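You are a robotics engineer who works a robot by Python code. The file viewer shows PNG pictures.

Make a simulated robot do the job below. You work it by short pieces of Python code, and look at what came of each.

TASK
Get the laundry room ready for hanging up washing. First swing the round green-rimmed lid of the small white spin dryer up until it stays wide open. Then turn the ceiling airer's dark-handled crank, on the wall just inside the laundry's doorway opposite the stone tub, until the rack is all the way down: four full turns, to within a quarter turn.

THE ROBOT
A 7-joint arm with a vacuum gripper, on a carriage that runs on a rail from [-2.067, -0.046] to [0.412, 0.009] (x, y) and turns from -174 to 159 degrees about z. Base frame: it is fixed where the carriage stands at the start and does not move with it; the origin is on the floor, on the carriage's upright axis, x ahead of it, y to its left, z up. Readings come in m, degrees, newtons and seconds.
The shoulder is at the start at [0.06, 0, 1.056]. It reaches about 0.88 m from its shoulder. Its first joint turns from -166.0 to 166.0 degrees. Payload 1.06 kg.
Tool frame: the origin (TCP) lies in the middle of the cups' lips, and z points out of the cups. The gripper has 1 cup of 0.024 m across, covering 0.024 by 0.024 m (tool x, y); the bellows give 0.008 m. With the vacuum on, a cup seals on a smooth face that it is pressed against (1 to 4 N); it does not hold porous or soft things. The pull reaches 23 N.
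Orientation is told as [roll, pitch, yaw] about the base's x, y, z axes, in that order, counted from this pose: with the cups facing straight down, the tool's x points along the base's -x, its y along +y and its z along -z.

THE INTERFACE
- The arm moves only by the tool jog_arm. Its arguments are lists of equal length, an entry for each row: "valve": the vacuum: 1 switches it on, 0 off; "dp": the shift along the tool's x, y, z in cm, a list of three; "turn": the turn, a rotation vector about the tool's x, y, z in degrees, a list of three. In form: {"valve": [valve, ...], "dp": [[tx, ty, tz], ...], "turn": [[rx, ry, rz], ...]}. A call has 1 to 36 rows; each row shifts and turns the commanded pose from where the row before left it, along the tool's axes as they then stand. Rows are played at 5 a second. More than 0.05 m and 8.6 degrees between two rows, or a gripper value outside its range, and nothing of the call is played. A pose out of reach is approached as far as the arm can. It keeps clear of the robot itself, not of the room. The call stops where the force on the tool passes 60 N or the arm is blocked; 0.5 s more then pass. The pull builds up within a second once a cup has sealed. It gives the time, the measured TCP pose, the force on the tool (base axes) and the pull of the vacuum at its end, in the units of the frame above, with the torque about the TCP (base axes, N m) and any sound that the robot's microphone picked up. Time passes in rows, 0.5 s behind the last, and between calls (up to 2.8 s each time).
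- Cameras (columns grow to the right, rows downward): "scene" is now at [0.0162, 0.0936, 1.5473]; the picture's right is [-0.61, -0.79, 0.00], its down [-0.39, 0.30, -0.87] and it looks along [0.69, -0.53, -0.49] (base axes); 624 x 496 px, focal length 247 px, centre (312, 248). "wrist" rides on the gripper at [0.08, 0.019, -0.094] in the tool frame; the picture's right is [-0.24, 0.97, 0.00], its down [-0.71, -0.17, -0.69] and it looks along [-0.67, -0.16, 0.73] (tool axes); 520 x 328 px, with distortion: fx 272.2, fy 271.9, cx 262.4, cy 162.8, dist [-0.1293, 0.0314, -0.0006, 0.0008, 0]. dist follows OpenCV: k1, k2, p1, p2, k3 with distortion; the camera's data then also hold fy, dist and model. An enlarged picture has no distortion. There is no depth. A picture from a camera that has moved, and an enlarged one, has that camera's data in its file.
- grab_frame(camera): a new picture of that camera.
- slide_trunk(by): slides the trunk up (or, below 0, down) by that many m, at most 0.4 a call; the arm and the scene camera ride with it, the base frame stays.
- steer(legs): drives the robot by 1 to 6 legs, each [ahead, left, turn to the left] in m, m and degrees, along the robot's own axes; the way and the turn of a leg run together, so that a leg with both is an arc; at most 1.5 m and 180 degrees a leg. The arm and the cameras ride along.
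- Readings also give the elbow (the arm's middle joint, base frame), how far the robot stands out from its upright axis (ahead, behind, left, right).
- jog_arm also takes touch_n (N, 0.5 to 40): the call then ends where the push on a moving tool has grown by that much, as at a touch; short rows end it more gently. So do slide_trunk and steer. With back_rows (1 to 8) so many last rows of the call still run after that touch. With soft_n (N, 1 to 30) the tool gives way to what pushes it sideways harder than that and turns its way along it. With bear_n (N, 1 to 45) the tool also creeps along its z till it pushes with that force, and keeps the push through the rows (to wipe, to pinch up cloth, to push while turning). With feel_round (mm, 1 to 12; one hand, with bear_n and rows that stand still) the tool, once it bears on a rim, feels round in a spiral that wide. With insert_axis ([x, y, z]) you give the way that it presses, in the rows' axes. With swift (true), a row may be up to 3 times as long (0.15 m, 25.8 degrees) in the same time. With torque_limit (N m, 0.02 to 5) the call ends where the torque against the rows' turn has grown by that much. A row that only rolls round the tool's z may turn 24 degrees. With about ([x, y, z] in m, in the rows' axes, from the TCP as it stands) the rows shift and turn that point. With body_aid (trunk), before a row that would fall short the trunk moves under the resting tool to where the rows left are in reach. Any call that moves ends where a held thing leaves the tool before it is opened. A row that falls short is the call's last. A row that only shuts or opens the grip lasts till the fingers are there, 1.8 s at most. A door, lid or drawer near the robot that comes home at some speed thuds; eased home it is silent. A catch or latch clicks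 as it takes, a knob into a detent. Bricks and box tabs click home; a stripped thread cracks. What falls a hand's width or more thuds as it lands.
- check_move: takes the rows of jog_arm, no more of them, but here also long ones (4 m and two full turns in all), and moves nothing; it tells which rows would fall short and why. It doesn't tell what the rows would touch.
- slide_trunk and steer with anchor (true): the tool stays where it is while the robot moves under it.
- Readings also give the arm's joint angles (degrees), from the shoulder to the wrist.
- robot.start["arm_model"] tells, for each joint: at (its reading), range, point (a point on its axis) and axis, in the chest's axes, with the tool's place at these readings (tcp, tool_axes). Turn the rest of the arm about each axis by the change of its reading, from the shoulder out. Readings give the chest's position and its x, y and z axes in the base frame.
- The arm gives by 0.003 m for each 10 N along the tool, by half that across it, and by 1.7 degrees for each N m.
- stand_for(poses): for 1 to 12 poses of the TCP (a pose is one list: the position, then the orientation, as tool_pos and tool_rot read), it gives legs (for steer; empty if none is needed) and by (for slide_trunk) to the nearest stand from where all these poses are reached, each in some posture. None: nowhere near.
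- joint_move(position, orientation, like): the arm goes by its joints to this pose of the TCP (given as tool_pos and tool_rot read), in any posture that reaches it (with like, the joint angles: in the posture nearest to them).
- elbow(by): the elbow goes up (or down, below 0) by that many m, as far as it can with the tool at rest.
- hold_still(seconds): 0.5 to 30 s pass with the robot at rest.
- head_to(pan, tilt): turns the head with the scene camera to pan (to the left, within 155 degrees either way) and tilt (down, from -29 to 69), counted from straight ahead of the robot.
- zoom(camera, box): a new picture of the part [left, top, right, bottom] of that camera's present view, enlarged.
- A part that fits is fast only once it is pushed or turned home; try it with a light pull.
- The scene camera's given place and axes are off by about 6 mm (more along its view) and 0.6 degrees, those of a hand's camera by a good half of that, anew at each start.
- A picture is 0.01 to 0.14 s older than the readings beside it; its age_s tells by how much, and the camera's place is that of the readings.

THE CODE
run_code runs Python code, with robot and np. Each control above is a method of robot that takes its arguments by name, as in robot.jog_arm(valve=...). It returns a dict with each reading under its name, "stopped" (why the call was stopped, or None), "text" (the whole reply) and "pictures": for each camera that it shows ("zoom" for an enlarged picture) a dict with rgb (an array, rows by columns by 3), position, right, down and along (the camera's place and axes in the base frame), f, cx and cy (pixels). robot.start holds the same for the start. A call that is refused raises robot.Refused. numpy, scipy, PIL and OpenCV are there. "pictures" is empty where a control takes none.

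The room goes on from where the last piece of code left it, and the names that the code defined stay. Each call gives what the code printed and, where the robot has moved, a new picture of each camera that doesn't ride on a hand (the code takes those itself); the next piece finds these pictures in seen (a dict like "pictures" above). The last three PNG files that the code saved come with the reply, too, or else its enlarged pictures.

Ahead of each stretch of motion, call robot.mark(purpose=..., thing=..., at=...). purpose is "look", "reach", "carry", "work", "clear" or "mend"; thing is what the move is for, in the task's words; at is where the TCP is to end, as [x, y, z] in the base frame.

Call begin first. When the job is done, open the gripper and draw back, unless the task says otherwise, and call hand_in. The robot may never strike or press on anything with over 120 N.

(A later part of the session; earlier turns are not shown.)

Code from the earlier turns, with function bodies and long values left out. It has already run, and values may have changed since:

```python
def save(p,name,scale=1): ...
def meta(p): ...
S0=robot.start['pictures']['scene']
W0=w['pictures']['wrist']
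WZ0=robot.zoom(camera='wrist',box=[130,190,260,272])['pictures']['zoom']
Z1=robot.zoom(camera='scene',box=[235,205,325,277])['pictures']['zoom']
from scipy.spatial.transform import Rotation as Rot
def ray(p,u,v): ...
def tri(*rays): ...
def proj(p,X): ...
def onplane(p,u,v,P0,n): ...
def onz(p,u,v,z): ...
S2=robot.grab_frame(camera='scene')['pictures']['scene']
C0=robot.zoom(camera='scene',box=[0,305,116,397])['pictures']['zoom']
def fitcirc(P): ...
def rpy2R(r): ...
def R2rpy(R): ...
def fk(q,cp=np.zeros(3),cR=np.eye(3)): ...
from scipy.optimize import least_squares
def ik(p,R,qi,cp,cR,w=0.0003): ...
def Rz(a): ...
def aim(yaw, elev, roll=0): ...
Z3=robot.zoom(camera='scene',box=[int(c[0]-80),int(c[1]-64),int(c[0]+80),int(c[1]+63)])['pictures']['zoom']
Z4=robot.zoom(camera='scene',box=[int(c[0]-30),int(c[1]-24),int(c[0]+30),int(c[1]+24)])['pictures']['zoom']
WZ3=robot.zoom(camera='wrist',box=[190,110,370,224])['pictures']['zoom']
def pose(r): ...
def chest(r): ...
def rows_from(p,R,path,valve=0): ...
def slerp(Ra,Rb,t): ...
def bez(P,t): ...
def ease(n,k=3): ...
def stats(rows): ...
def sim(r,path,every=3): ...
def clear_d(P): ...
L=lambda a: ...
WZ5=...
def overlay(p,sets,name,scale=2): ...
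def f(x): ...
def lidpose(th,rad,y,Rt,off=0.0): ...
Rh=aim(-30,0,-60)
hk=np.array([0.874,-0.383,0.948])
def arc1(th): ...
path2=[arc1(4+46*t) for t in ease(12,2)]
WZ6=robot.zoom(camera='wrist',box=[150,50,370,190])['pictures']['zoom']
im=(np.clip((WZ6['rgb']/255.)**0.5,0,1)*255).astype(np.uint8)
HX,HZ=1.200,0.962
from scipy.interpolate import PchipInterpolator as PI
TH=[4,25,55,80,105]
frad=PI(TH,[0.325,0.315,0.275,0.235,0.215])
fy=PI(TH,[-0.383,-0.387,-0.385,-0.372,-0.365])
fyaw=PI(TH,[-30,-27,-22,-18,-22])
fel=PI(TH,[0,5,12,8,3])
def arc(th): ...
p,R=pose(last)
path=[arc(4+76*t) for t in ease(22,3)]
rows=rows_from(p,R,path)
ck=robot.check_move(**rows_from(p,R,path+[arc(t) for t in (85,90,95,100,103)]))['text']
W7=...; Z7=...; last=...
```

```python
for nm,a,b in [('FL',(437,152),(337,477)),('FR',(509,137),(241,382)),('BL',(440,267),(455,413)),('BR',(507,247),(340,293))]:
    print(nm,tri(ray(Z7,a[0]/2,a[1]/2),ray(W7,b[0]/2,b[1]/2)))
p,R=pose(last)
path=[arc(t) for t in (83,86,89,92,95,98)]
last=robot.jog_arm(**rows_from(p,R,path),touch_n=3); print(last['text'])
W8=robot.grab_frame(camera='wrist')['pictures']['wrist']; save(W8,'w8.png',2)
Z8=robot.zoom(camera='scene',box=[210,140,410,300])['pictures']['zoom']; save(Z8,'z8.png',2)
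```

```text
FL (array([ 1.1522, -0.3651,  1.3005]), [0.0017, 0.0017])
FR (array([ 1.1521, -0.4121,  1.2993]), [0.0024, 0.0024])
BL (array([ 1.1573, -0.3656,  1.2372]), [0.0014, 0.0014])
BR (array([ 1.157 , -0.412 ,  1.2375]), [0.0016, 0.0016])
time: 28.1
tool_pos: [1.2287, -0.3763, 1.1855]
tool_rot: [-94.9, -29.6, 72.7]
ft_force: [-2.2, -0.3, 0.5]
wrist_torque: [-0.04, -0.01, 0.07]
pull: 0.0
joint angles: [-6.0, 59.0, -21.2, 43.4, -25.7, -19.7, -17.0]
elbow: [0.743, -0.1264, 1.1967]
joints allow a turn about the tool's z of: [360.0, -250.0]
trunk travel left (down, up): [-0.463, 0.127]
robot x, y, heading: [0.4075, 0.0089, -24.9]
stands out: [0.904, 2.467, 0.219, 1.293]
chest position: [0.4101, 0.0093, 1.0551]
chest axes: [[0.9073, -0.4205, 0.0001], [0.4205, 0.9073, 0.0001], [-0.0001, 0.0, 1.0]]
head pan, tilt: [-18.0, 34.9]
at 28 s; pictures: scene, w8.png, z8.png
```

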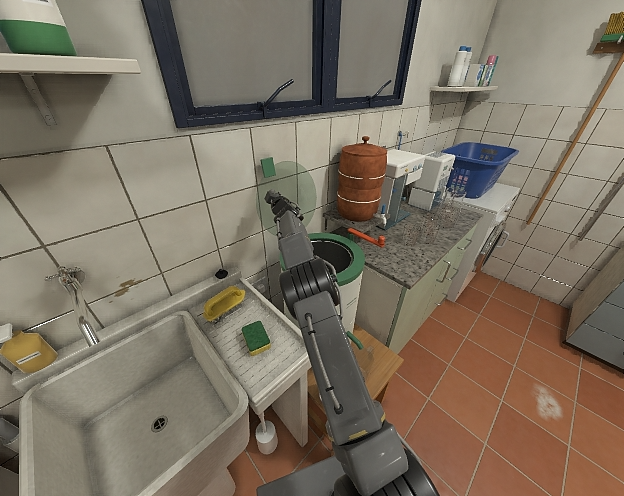

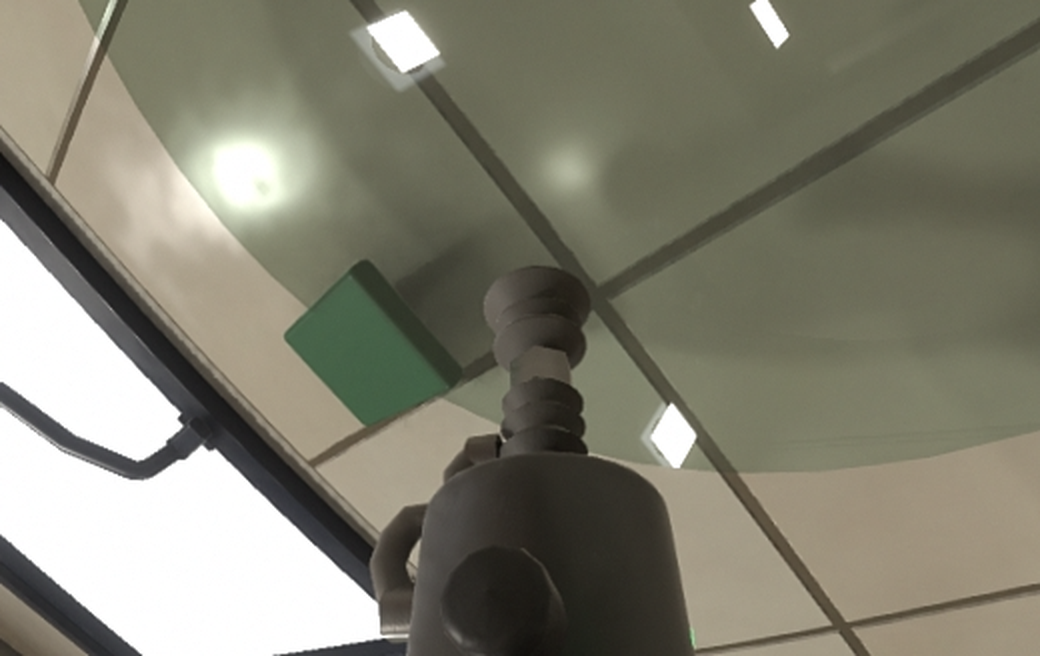

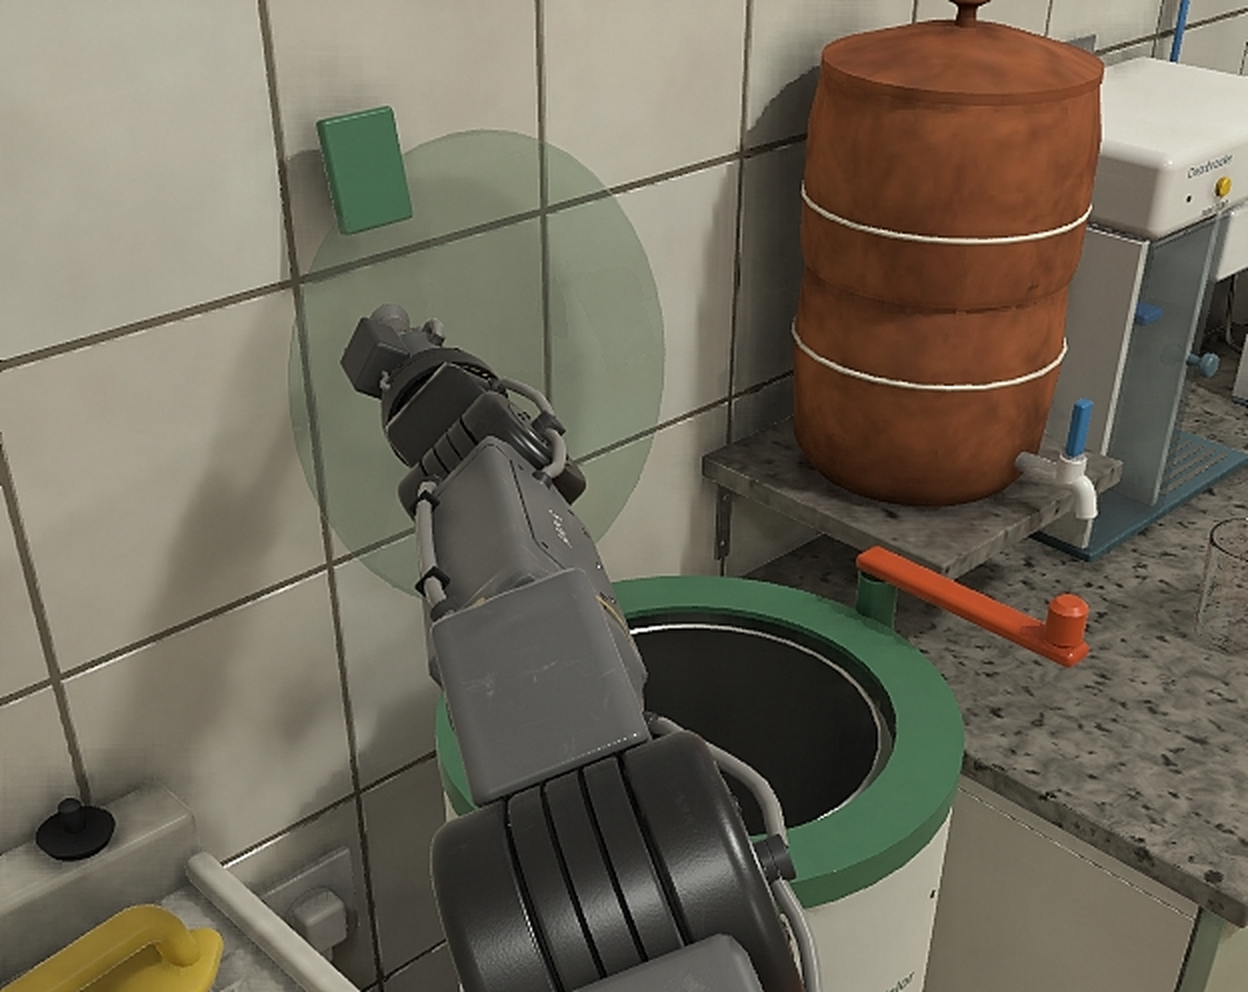

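```python
for nm,a,b in [('FL',(322,124),(368,427)),('FR',(392,108),(284,337)),('BL',(345,234),(453,388)),('BR',(412,217),(354,265))]:
    X=tri(ray(Z8,a[0]/2,a[1]/2),ray(W8,b[0]/2,b[1]/2));print(nm,X,np.degrees(np.arctan2(X[0][2]-0.965,1.19-X[0][0])))
print('panel floor',onz(S0,203/2,880/2,0),onz(S0,205/2,990/2,0),onz(W0,810/2,190/2,0),onz(W0,820/2,0,0))
for u,v in [(920,8),(1040,60),(1040,320),(1005,388),(977,428),(885,200)]:
    print((u,v),onplane(W0,u/2,v/2,[0,0.53,0],[0,1,0]))
print(onplane(S0,0,630/2,[0,0.53,0],[0,1,0]))
print('shelf',onplane(S2,972/2,513/2,[0,1.17,0],[0,1,0]),onplane(S2,950/2,715/2,[0,1.17,0],[0,1,0]))
```

```text
FL (array([ 1.2558, -0.3627,  1.2949]), [0.0008, 0.0008]) 101.28288132225174
FR (array([ 1.2562, -0.4099,  1.2949]), [0.0016, 0.0016]) 101.34742883000902
BL (array([ 1.243 , -0.3625,  1.2355]), [0.0001, 0.0001]) 101.0788511837767
BR (array([ 1.2445, -0.4102,  1.2339]), [0.001, 0.001]) 101.45218097679235
panel floor [1.2263 0.5919 0.    ] [0.9527 0.5918 0.    ] [1.2075 0.5879 0.    ] [0.6522 0.5693 0.    ]
(920, 8) [0.552  0.53   0.4869]
(1040, 60) [0.5501 0.53   0.771 ]
(1040, 320) [0.8587 0.53   0.9442]
(1005, 388) [1.0074 0.53   0.9499]
(977, 428) [1.13   0.53   0.9425]
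(885, 200) [0.9316 0.53   0.4948]
[1.0879 0.53   0.9756]
shelf [-0.0193  1.17    1.4484] [-0.0217  1.17    1.1068]
at 28 s; pictures: none, as the robot has not moved
```

```python
p,R=pose(last)
tgt=np.array([0.90,-0.235,1.15]);Rt=aim(25,0,-60)
path=[(bez([p,p+[-0.15,0.03,0],tgt],t),slerp(R,Rt,t**1.3)) for t in ease(13,3)]
rows=rows_from(p,R,path);stats(rows);sim(last,path,4)
ck=robot.check_move(**rows)['text'];print(ck)
if ck.startswith('every'):
    robot.mark(purpose='clear',thing="spin dryer's lid",at=L(tgt))
    last=robot.jog_arm(**rows); print(last['text'])
    Z9=robot.zoom(camera='scene',box=[210,140,410,300])['pictures']['zoom']; save(Z9,'z9.png',2)
```

```text
rows 13 max dp 3.71 max turn 5.08
0 [ 1.22  -0.374  1.185] [ -6.  57. -21.  48. -26. -22. -18.] 0.0 0.0 [[0.74, -0.12, 1.21], [1.03, -0.31, 1.17]]
4 [ 1.116 -0.344  1.181] [ -6.  37. -21.  83. -39. -45. -15.] 0.0 0.0 [[0.67, -0.1, 1.3], [0.92, -0.32, 1.17]]
8 [ 0.995 -0.29   1.167] [ -1.  24. -22. 106. -59. -69. -12.] 0.0 0.0 [[0.61, -0.1, 1.34], [0.8, -0.32, 1.16]]
12 [ 0.9   -0.235  1.15 ] [  2.  16. -25. 119. -76. -85. -14.] 0.0 0.0 [[0.57, -0.09, 1.36], [0.72, -0.32, 1.15]]
every row is in reach
time: 31.2
tool_pos: [0.9003, -0.2342, 1.1495]
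tool_rot: [-90.0, -29.8, 114.8]
ft_force: [-0.5, -0.1, -0.2]
wrist_torque: [0.0, 0.03, 0.02]
pull: 0.0
joint angles: [1.7, 16.5, -25.5, 119.6, -75.1, -84.8, -14.5]
elbow: [0.5696, -0.0883, 1.3643]
joints allow a turn about the tool's z of: [180.0, -160.0]
trunk travel left (down, up): [-0.463, 0.127]
robot x, y, heading: [0.4075, 0.0089, -24.9]
stands out: [0.558, 2.467, 0.219, 1.293]
chest position: [0.4096, 0.0078, 1.0572]
chest axes: [[0.9073, -0.4204, 0.0], [0.4204, 0.9073, 0.0], [0.0, 0.0, 1.0]]
head pan, tilt: [-18.0, 34.9]
at 31 s; pictures: scene, z9.png
```

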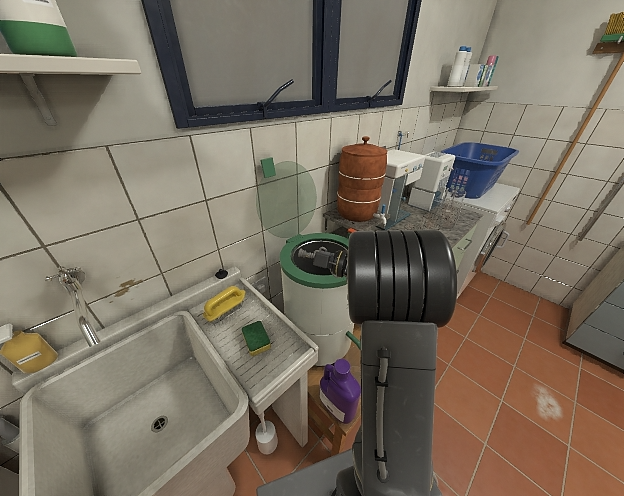

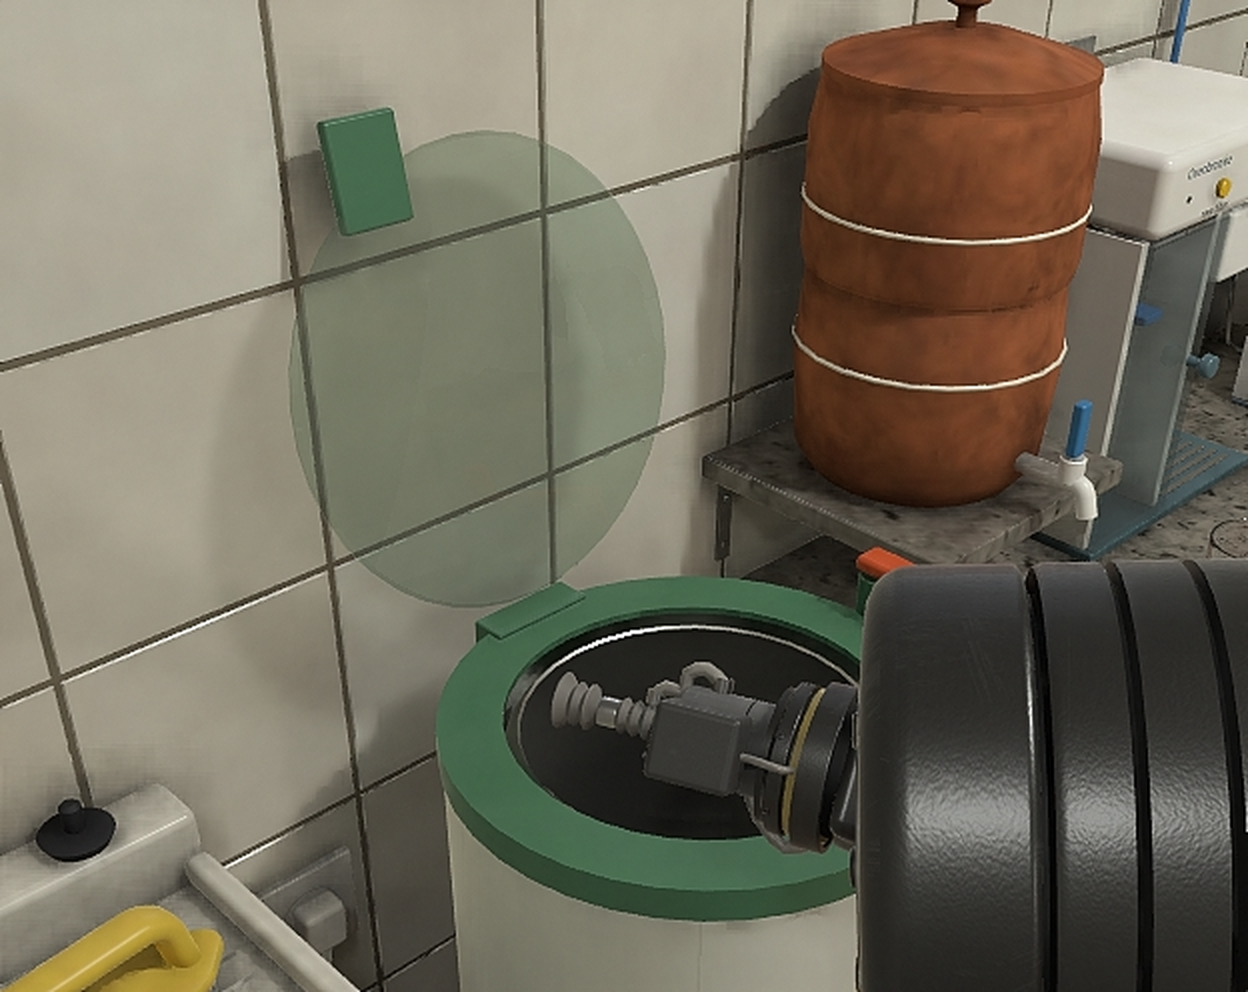

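```python
robot.mark(purpose='look',thing="airer's crank",at=last['tool_pos'])
last=robot.head_to(pan=154,tilt=-10)
S10=robot.grab_frame(camera='scene')['pictures']['scene']; print(meta(S10)); save(S10,'s10.png',2)
c=proj(S10,[-1.08,0.43,1.17]);print(c)
if 0<c[0]<624 and 0<c[1]<496:
    l=max(0,int(c[0]-45));t=min(496-72,int(c[1]-36))
    C1=robot.zoom(camera='scene',box=[l,t,l+90,t+72])['pictures']['zoom']; save(C1,'c1.png',2)
```

```text
{'position': array([0.3621, 0.2415, 1.6136]), 'right': array([0.7761, 0.6306, 0.    ]), 'down': array([-0.1086,  0.1337, -0.9851]), 'along': array([-0.6212,  0.7645,  0.1722]), 'f': 247.3, 'cx': 312.0, 'cy': 248.0, 'age_s': 0.016}
[ 55.257  406.8189]
at 34 s; pictures: scene, s10.png, c1.png
```

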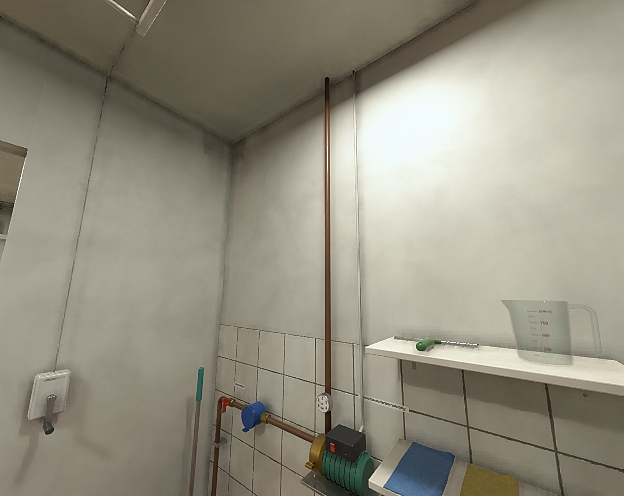

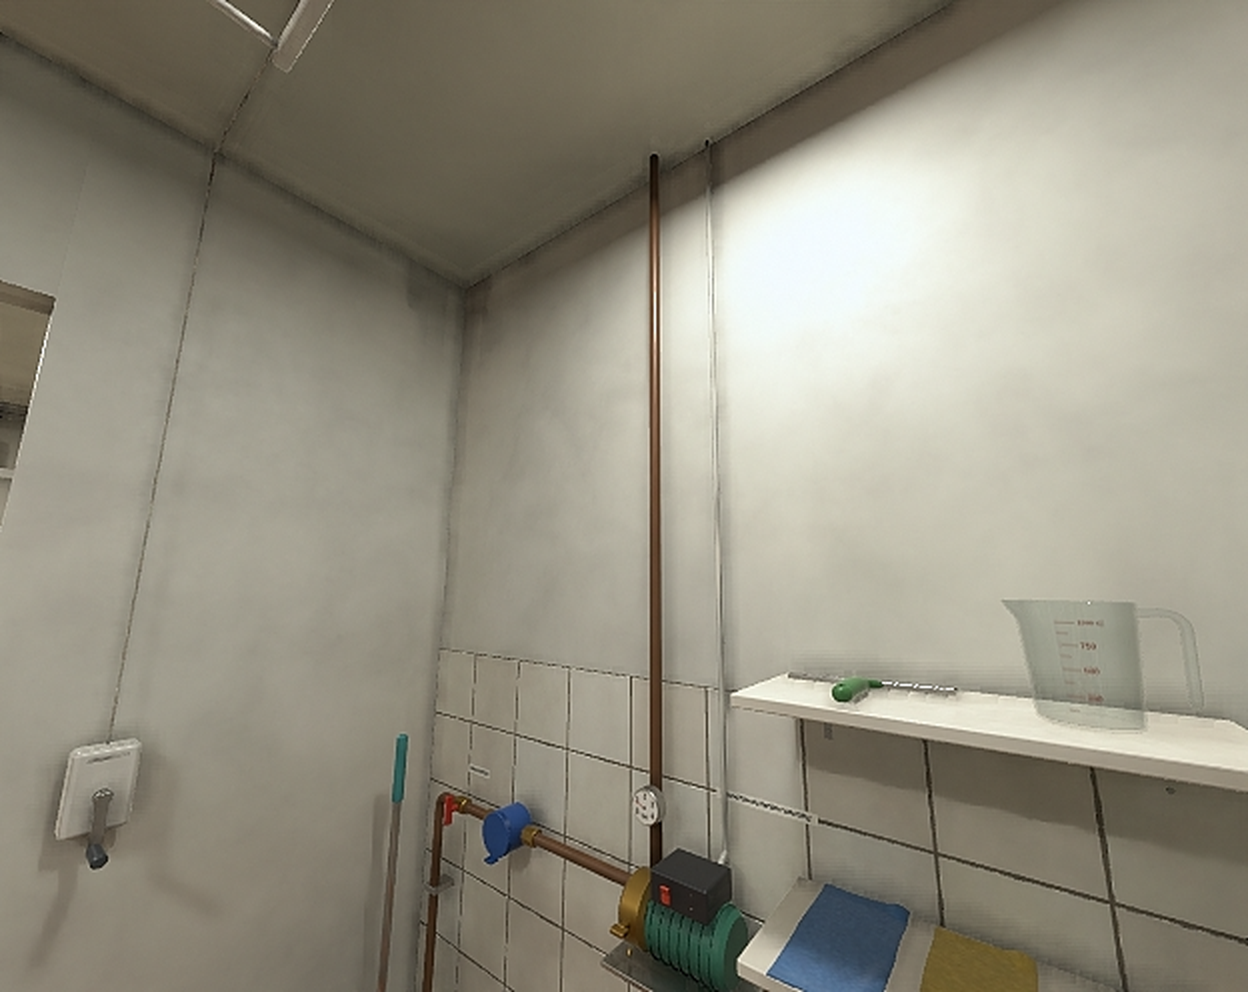

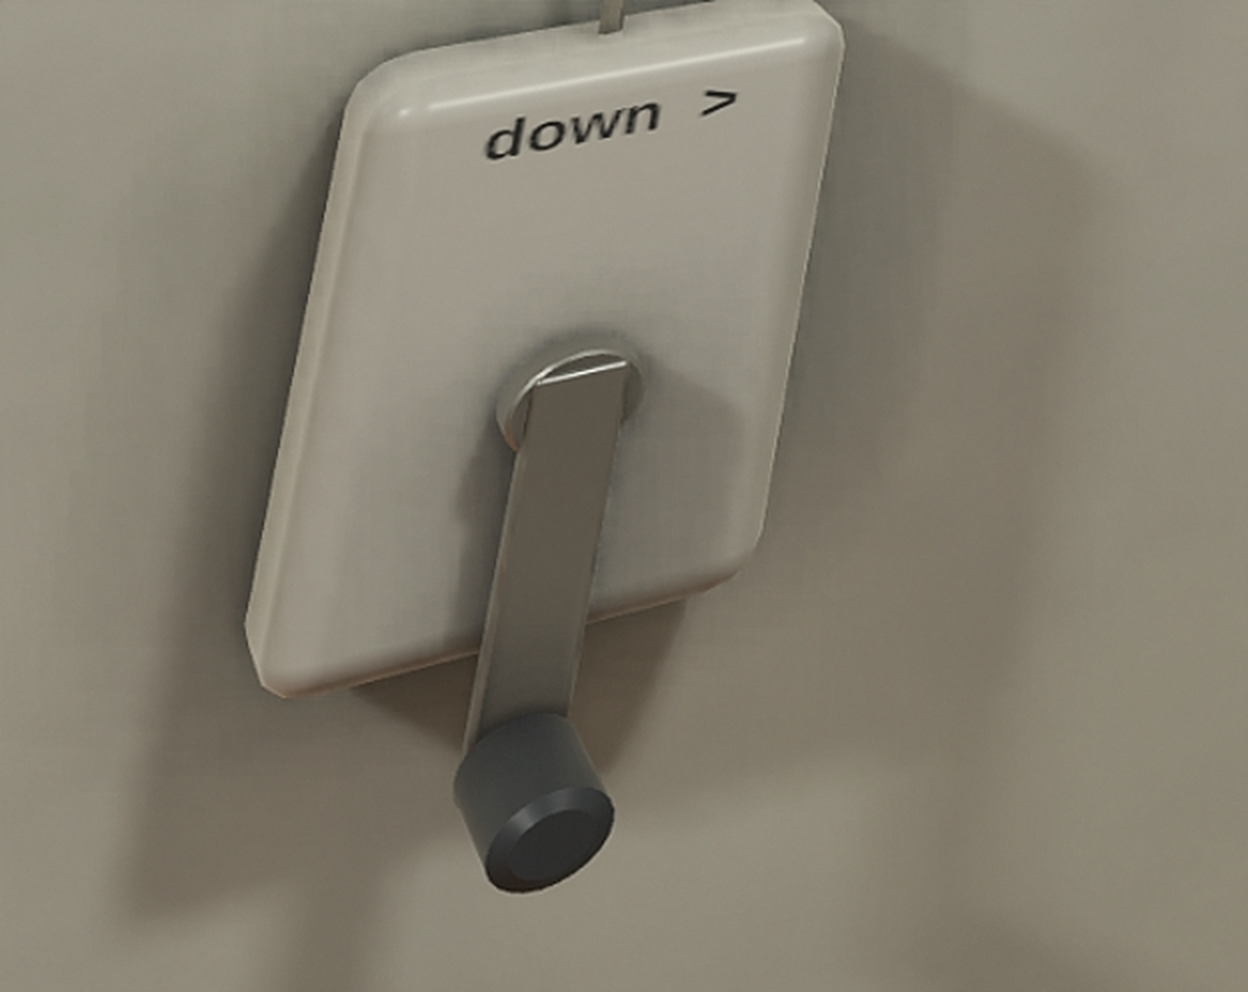

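```python
for nm,a,b in [('tip',(628,888),(555,845)),('armTL',(424,473),(537,384)),('armTR',(524,441),(628,364)),('arrow',(550,180),(737,97)),('rope',(366,126),(610,33))]:
    print(nm,tri(ray(C0,a[0]/2,a[1]/2),ray(C1,b[0]/2,b[1]/2)))
print('ceiling',onplane(S10,216/2,152/2,[-1.15,0,0],[1,0,0]),'jamb',onplane(S10,55/2,298/2,[-1.15,0,0],[1,0,0]))
print('rack corner',onz(S10,283/2,68/2,2.45),onz(S10,283/2,68/2,2.55))
print('shelf corner',tri(ray(S2,997/2,546/2),ray(S10,731/2,696/2)))
def circle_check(x,h,hub,rad,roll=-60,cz=1.056,qi=None):
    cp=np.array([x,x*0.0222,cz]);cR=Rz(h);q=np.array(last['joint angles']) if qi is None else qi;Q=[];E=[]
    for a in np.radians(np.arange(0,361,15)):
        P=hub+rad*np.array([0,-np.sin(a),-np.cos(a)])
        q,e1,e2=ik(P,aim(180,0,roll),q,cp,cR);Q.append(q);E.append(e1)
    Q=np.array(Q);print(x,h,cz,Q.min(0).round(0),Q.max(0).round(0),round(max(E),4))
tip=tri(ray(C0,314,444),ray(C1,555/2,845/2))[0]
for x in (-0.35,-0.4,-0.45,-0.5):
    circle_check(x,135,tip+[0,0,0.09],0.09)
```

```text
tip (array([-1.0192,  0.421 ,  1.109 ]), [0.0027, 0.0027])
armTL (array([-1.079 ,  0.4094,  1.2105]), [0.0027, 0.0027])
armTR (array([-1.0762,  0.427 ,  1.2113]), [0.0028, 0.0028])
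arrow (array([-1.083 ,  0.441 ,  1.2765]), [0.0022, 0.0022])
rope (array([-1.1117,  0.4157,  1.2945]), [0.0025, 0.0025])
ceiling [-1.15    0.4344  2.7068] jamb [-1.15    0.2266  2.1962]
rack corner [-0.505   0.4162  2.45  ] [-0.6087  0.4371  2.55  ]
shelf corner (array([-0.012 ,  0.96  ,  1.4423]), [0.0011, 0.0011])
-0.35 135 1.056 [-20.  29. -17.  42. -75. -56. -14.] [ -3.  55. -10.  89. -50. -44.  26.] 0.0
-0.4 135 1.056 [-18.  22. -18.  58. -73. -61. -16.] [ -2.  48. -12.  99. -51. -48.  19.] 0.0
-0.45 135 1.056 [-15.  16. -19.  69. -72. -67. -18.] [ -0.  42. -14. 107. -54. -52.  15.] 0.0
-0.5 135 1.056 [-13.  10. -21.  77. -73. -72. -19.] [  2.  38. -16. 115. -57. -56.  12.] 0.0
at 34 s; pictures: none, as the robot has not moved
```

```python
x0,y0,h0=last['robot x, y, heading']; turn=135-h0; chord=(x0+0.42)/np.cos(0.0222)
Lg=chord/np.sinc(turn/360); bd=np.radians(181.27-(h0+turn/2))
leg=[float(Lg*np.cos(bd)),float(Lg*np.sin(bd)),float(turn)];print(leg)
robot.mark(purpose='reach',thing="airer's crank",at=[-0.80,0.39,1.15])
last=robot.steer(legs=[leg]); print(last['text'])
last=robot.head_to(pan=0,tilt=25)
S11=robot.grab_frame(camera='scene')['pictures']['scene']; print(meta(S11))
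c=proj(S11,[-1.06,0.42,1.185]);print(c)
C2=robot.zoom(camera='scene',box=[int(c[0]-50),int(c[1]-40),int(c[0]+50),int(c[1]+40)])['pictures']['zoom']; save(C2,'c2.png',2)
W11=robot.grab_frame(camera='wrist')['pictures']['wrist']; save(W11,'w11.png',2)
```

```text
[-0.6930922936742927, 0.9462972690557997, 159.9]
time: 40.9
tool_pos: [-0.7741, 0.4071, 1.1489]
tool_rot: [-90.0, -29.8, -88.4]
ft_force: [0.4, 0.2, -1.3]
wrist_torque: [0.0, -0.01, 0.03]
pull: 0.0
joint angles: [1.7, 16.4, -25.5, 119.5, -75.1, -84.8, -14.5]
elbow: [-0.527, 0.1431, 1.3648]
trunk travel left (down, up): [-0.463, 0.127]
robot x, y, heading: [-0.419, -0.0097, 132.1]
stands out: [1.308, 0.771, 1.488, 0.866]
chest position: [-0.4171, -0.0087, 1.0564]
chest axes: [[-0.6702, 0.7422, -0.0002], [-0.7422, -0.6702, -0.0001], [-0.0003, 0.0001, 1.0]]
head pan, tilt: [154.0, -9.9]
cut short: leg 1
{'position': array([-0.5546, -0.0833,  1.5548]), 'right': array([0.7412, 0.6713, 0.    ]), 'down': array([ 0.2826, -0.312 , -0.9071]), 'along': array([-0.6089,  0.6723, -0.421 ]), 'f': 247.3, 'cx': 312.0, 'cy': 248.0, 'age_s': 0.029}
[300.669  258.9771]
at 44 s; pictures: scene, c2.png, w11.png
```

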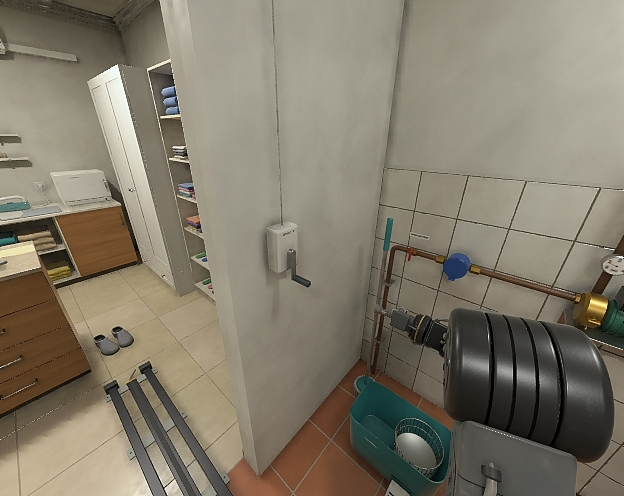

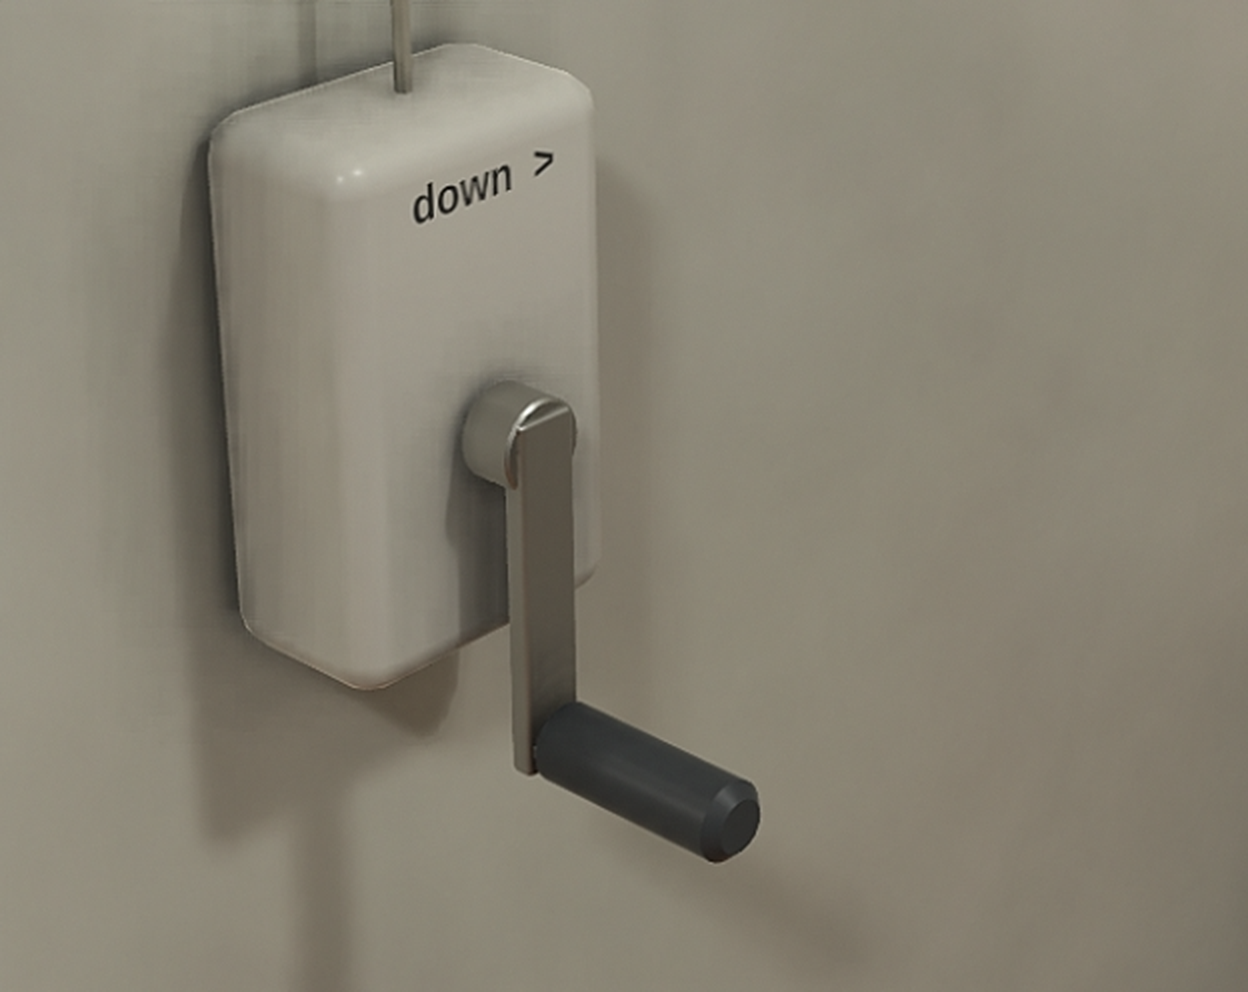

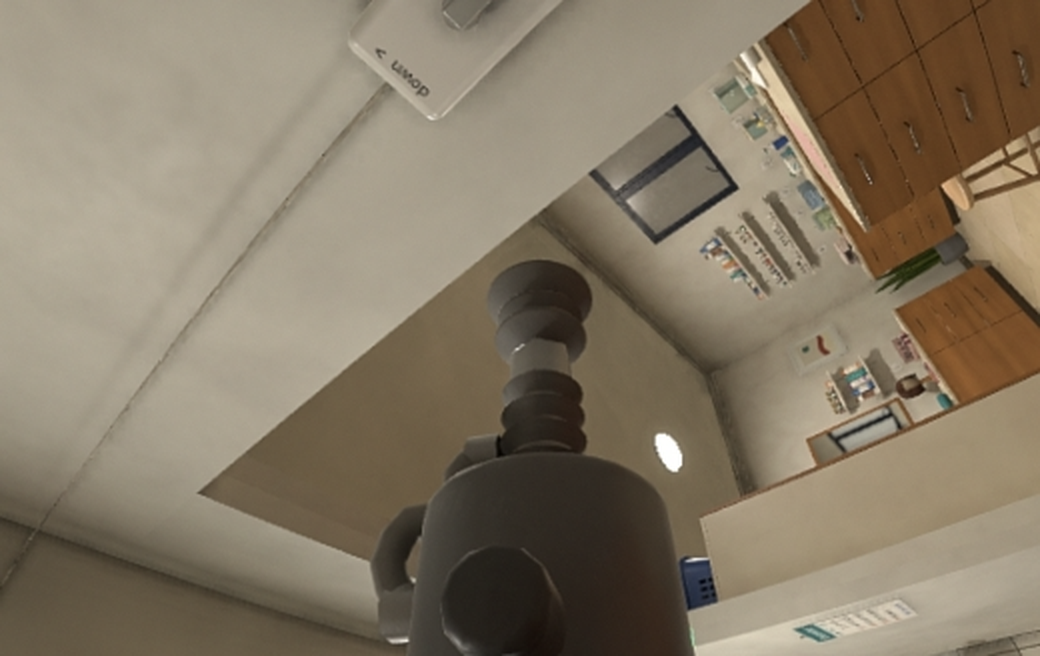

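```python
WZ11=robot.zoom(camera='wrist',box=[160,0,290,82])['pictures']['zoom']; save(WZ11,'wz11.png',2)
T={}
for nm,a,b,c in [('tip',(628,888),(555,845),(739,826)),('armTL',(424,473),(537,384),(523,431)),('armTR',(524,441),(628,364),(570,408)),('arrow',(550,180),(737,97),(554,158)),('d',(272,257),(487,151),(414,214)),('rope',(366,126),(610,33),(403,91)),('armBL',(474,851),None,(531,774))]:
    rs=[ray(P_,u[0]/2,u[1]/2) for P_,u in ((C0,a),(C1,b),(C2,c)) if u]
    T[nm]=tri(*rs);print(nm,T[nm],tri(rs[0],rs[-1]))
print('wall foot',onz(S11,259,476,0),onz(S11,360,359,0))
print('tip dia',np.linalg.norm(onplane(C2,735/2,779/2,T['tip'][0]-[.004,0,0],[1,0,0])-onplane(C2,724/2,862/2,T['tip'][0]-[.004,0,0],[1,0,0])))
for u,v in [(583,900),(672,873),(645,856),(610,921),(556,905),(683,858),(650,833),(595,935)]:
    print(onplane(C0,u/2,v/2,T['tip'][0],[1,0,0])-T['tip'][0])
c=proj(S11,pose(last)[0]+[0.06,0,0]);print(c)
G1=robot.zoom(camera='scene',box=[int(c[0]-45),int(c[1]-36),int(c[0]+45),int(c[1]+36)])['pictures']['zoom']; save(G1,'g1.png',2)
```

```text
tip (array([-1.0229,  0.421 ,  1.106 ]), [0.004, 0.0019, 0.003]) (array([-1.0258,  0.4237,  1.1036]), [0.0032, 0.0032])
armTL (array([-1.0895,  0.4103,  1.2053]), [0.0042, 0.002, 0.0037]) (array([-1.0932,  0.4132,  1.203 ]), [0.0036, 0.0036])
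armTR (array([-1.0907,  0.4287,  1.2048]), [0.0043, 0.0022, 0.0034]) (array([-1.0947,  0.432 ,  1.2024]), [0.0034, 0.0034])
arrow (array([-1.1112,  0.4452,  1.2668]), [0.0041, 0.0024, 0.0041]) (array([-1.1155,  0.4487,  1.2642]), [0.0036, 0.0036])
d (array([-1.1103,  0.3945,  1.2659]), [0.0044, 0.0022, 0.0039]) (array([-1.1143,  0.3976,  1.2638]), [0.0038, 0.0038])
rope (array([-1.141 ,  0.4194,  1.2852]), [0.0043, 0.0024, 0.004]) (array([-1.1456,  0.4228,  1.2829]), [0.0036, 0.0036])
armBL (array([-1.0926,  0.4108,  1.0974]), [0.0031, 0.0031]) (array([-1.0926,  0.4108,  1.0974]), [0.0031, 0.0031])
wall foot [-1.1818  0.2145  0.    ] [-1.1895  1.1606  0.    ]
tip dia 0.02439081316971377
[ 0.     -0.0048  0.0044]
[0.     0.0113 0.0013]
[0.     0.0071 0.0089]
[ 0.     -0.0008 -0.0042]
[-0.     -0.0095  0.0062]
[-0.      0.0137  0.004 ]
[0.     0.0086 0.0144]
[ 0.     -0.0037 -0.0061]
[399.3634 318.6412]
at 44 s; pictures: wz11.png, g1.png
```

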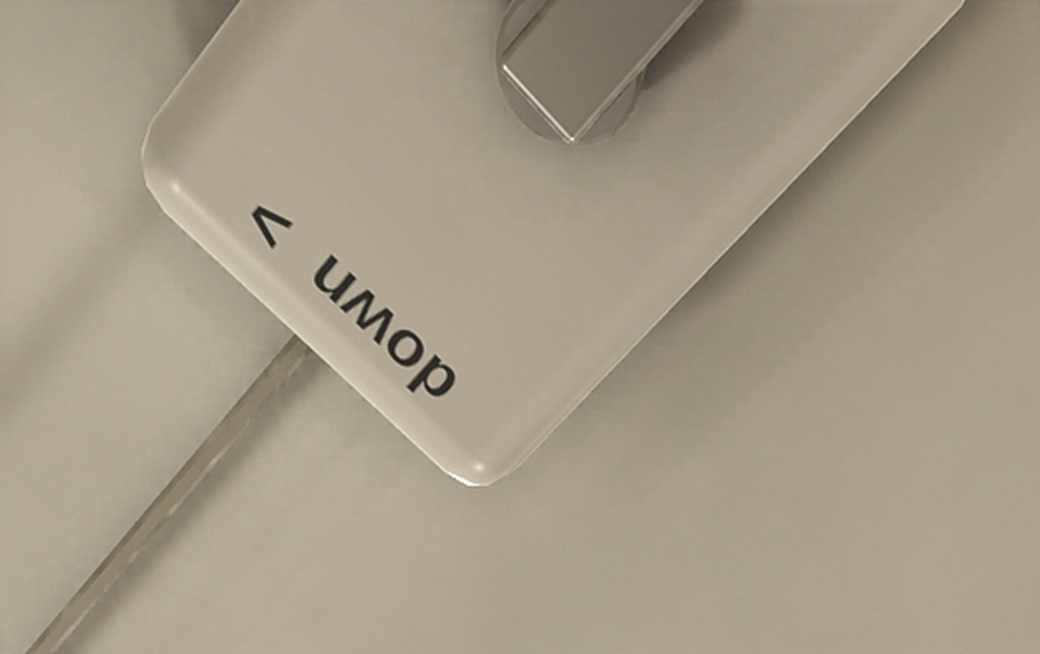

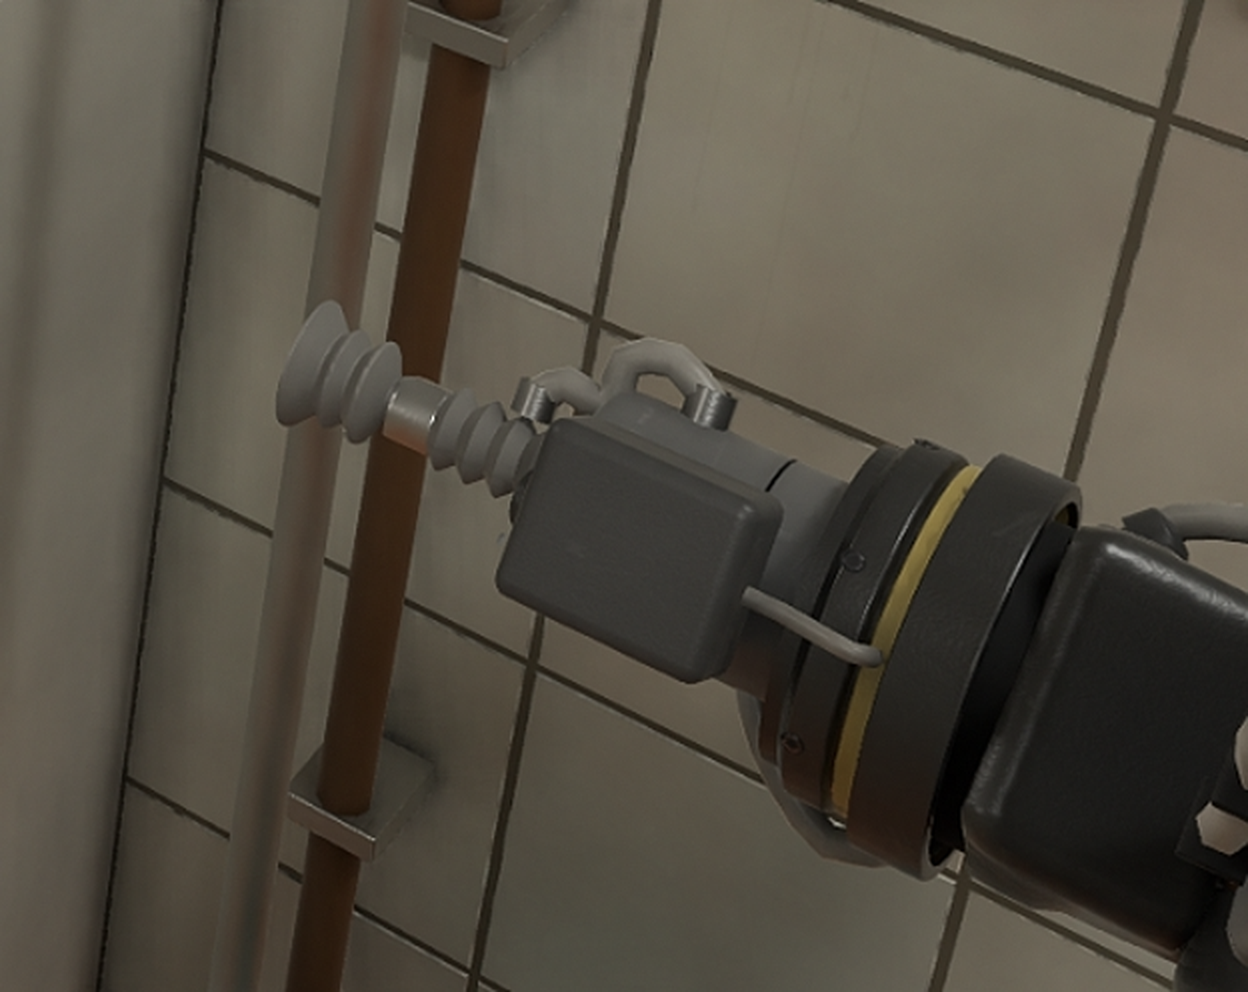

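```python
def adj(p,e):
    B=np.array([p['right'],p['down'],p['along']]).T
    B2=B@Rot.from_rotvec(e[3:6]).as_matrix()
    q=dict(p);q['position']=p['position']+B@e[:3];q['right'],q['down'],q['along']=B2.T;return q
obs={
 'tip':[('s',C0,(628,888)),('s',C1,(555,845)),('s',C2,(739,826))],
 'armTL':[('s',C0,(426,472)),('s',C1,(539,383)),('s',C2,(523,431)),('w',WZ11,(572,141))],
 'armTR':[('s',C0,(524,441)),('s',C1,(628,364)),('s',C2,(570,408)),('w',WZ11,(503,67))],
 'arrow':[('s',C0,(550,180)),('s',C1,(737,97)),('s',C2,(554,158)),('w',WZ11,(254,207))],
 'd':[('s',C0,(272,257)),('s',C1,(487,151)),('s',C2,(414,214)),('w',WZ11,(451,387))],
 'tBL':[('s',Z1,(527,643)),('w',WZ0,(773,279)),('s',Z3,(667,662))],
 'tBR':[('s',Z1,(643,602)),('w',WZ0,(671,294)),('s',Z3,(739,616))],
 'tFR':[('s',Z1,(746,676)),('w',WZ0,(613,210)),('s',Z4,(860,503)),('w',WZ5,(318,272))],
 'tFL':[('s',Z1,(626,720)),('w',WZ0,(722,193)),('s',Z4,(676,638)),('w',WZ5,(523,543))],
 'dot':[('s',Z1,(940,805)),('w',WZ0,(474,89)),('s',Z3,(918,728)),('w',WZ3,(231,158))],
 'hBL':[('s',Z1,(269,351)),('s',Z3,(344,384)),('w',WZ3,(775,556))],
 'hBR':[('s',Z1,(438,303)),('s',Z3,(450,334)),('w',WZ3,(650,608))],
 'oFL':[('s',Z8,(322,124)),('w',W8,(368,427))],
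 'oFR':[('s',Z8,(392,108)),('w',W8,(284,337))],
 'tile':[('s',Z8,(297,283)),('w',W8,(601,297)),('w',W7,(650,211))],
}
p11=pose(last)[0]
known=[('s',Z1,(861,507),np.array(robot.start['tool_pos'])),('s',G1,(311,363),p11),('w',WZ5,(722,592),np.array([0.8159,-0.3437,0.9449]))]
names=list(obs)
X0=np.array([tri(*[ray(P_,u[0]/2,u[1]/2) for k,P_,u in obs[n]])[0] for n in names])
def res1(k,P_,u,X,E):
    q=adj(P_,E[k]);dist=np.linalg.norm(X-q['position']);zc=(X-q['position'])@q['along']
    return (proj(q,X)-np.array(u)/2)/q['f']*zc/(0.0007+0.0008*dist)
def f(x):
    E={'s':x[:6],'w':x[6:12]};X=x[12:].reshape(-1,3);out=[x[:3]/0.005,x[3:6]/0.008,x[6:9]/0.003,x[9:12]/0.005]
    for n,Xi in zip(names,X):
        for k,P_,u in obs[n]: out.append(res1(k,P_,u,Xi,E))
    for k,P_,u,Xi in known: out.append(res1(k,P_,u,Xi,E))
    return np.concatenate(out)
s=least_squares(f,np.r_[np.zeros(12),X0.ravel()]);print(s.x[:12],np.sqrt(np.mean(s.fun**2)),s.fun[-6:])
ES,EW=s.x[:6],s.x[6:12];XB=dict(zip(names,s.x[12:].reshape(-1,3)))
for n in names[:5]:print(n,XB[n])
C2a=adj(C2,ES);C0a=adj(C0,ES);WZ11a=adj(WZ11,EW)
xa=(XB['armTL'][0]+XB['armTR'][0])/2
print('arm in C2',[onplane(C2a,u/2,v/2,[xa,0,0],[1,0,0]) for u,v in [(523,431),(570,408),(531,774)]])
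print('arm in C0',[onplane(C0a,u/2,v/2,[xa,0,0],[1,0,0]) for u,v in [(426,472),(524,441),(474,851)]])
print('hub ring',fitcirc([onplane(WZ11a,u/2,v/2,[xa-0.006,0,0],[1,0,0])[1:] for u,v in [(497,50),(503,85),(530,123),(570,143),(610,137),(632,115),(638,85),(510,15)]]))
ym=(XB['armTL'][1]+XB['armTR'][1])/2
print('tip on mid plane',onplane(C2a,739/2,826/2,[0,ym,0],[0,1,0]))
```

```text
[-0.0004  0.0035 -0.0042  0.0067  0.0027 -0.0082 -0.0024  0.0007 -0.003
 -0.001   0.0002 -0.0051] 0.38985524161842966 [ 0.7449 -0.6436 -1.3649  0.1589 -0.0842 -0.0703]
tip [-1.026   0.4276  1.0996]
armTL [-1.0955  0.4168  1.1987]
armTR [-1.0955  0.4345  1.1988]
arrow [-1.1172  0.451   1.2612]
d [-1.1163  0.3998  1.2598]
arm in C2 [array([-1.0955,  0.4172,  1.1983]), array([-1.0955,  0.4347,  1.1991]), array([-1.0955,  0.4166,  1.0913])]
arm in C0 [array([-1.0955,  0.4167,  1.1993]), array([-1.0955,  0.4349,  1.1992]), array([-1.0955,  0.4153,  1.092 ])]
hub ring (array([0.4249, 1.1904]), np.float64(0.01367477577854116), array([ 0.0004,  0.    , -0.0005, -0.0002,  0.0004,  0.0004, -0.0006,
       -0.0001]))
tip on mid plane [-1.0241  0.4257  1.1013]
at 44 s; pictures: none, as the robot has not moved
```

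```python
HUB=np.array([-1.057,0.4253,1.190]);RP=0.091;Rc=aim(180,0,-60)
def cpos(a,r=None):
    a=np.radians(a);return HUB+(r or RP)*np.array([0,-np.sin(a),-np.cos(a)])
p,R=pose(last);tgt=cpos(-23)
path=[(bez([p,tgt+[0.2,0,0.005],tgt+[0.1,0,0],tgt],t),slerp(R,Rc,min(1,t*1.5))) for t in ease(11,3)]
rows=rows_from(p,R,path);stats(rows)
ck=robot.check_move(**rows_from(p,R,path+[(cpos(a),Rc) for a in np.arange(0,361,15)]))['text'];print(ck)
if ck.startswith('every'):
    robot.mark(purpose='reach',thing="airer's crank",at=L(tgt))
    robot.head_to(pan=-8,tilt=-6)
    last=robot.jog_arm(**rows); print(last['text'])
    def look(tag=''):
        S=robot.grab_frame(camera='scene')['pictures']['scene']
        c=proj(S,[-1.05,0.425,1.19]);t=min(496-104,int(c[1]-52));l=int(c[0]-65)
        Z=robot.zoom(camera='scene',box=[l,t,l+131,t+104])['pictures']['zoom']; save(Z,'cz.png',2)
        W=robot.grab_frame(camera='wrist')['pictures']['wrist']; save(W,'cw.png',2)
        return S,Z,W
    S12,Z12,W12=look()
    print(proj(adj(W12,EW),[-1.025,0.4253,1.10])*2)
```

```text
rows 11 max dp 3.33 max turn 0.26
every row is in reach
time: 47.7
tool_pos: [-1.0563, 0.461, 1.1086]
tool_rot: [-90.0, -29.6, -89.9]
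ft_force: [1.1, 0.4, 0.1]
wrist_torque: [0.01, -0.02, -0.02]
pull: 0.1
joint angles: [-9.4, 47.8, -13.2, 73.8, -58.2, -59.0, -6.4]
elbow: [-0.6628, 0.2092, 1.2521]
joints allow a turn about the tool's z of: [180.0, -240.0]
trunk travel left (down, up): [-0.463, 0.127]
robot x, y, heading: [-0.4189, -0.0097, 132.1]
stands out: [1.308, 0.771, 1.489, 0.866]
chest position: [-0.4167, -0.0088, 1.0564]
chest axes: [[-0.6699, 0.7425, 0.0001], [-0.7425, -0.6699, 0.0001], [0.0002, -0.0001, 1.0]]
head pan, tilt: [-7.9, -6.0]
[674.5606 467.8572]
at 48 s; pictures: scene, cz.png, cw.png
```

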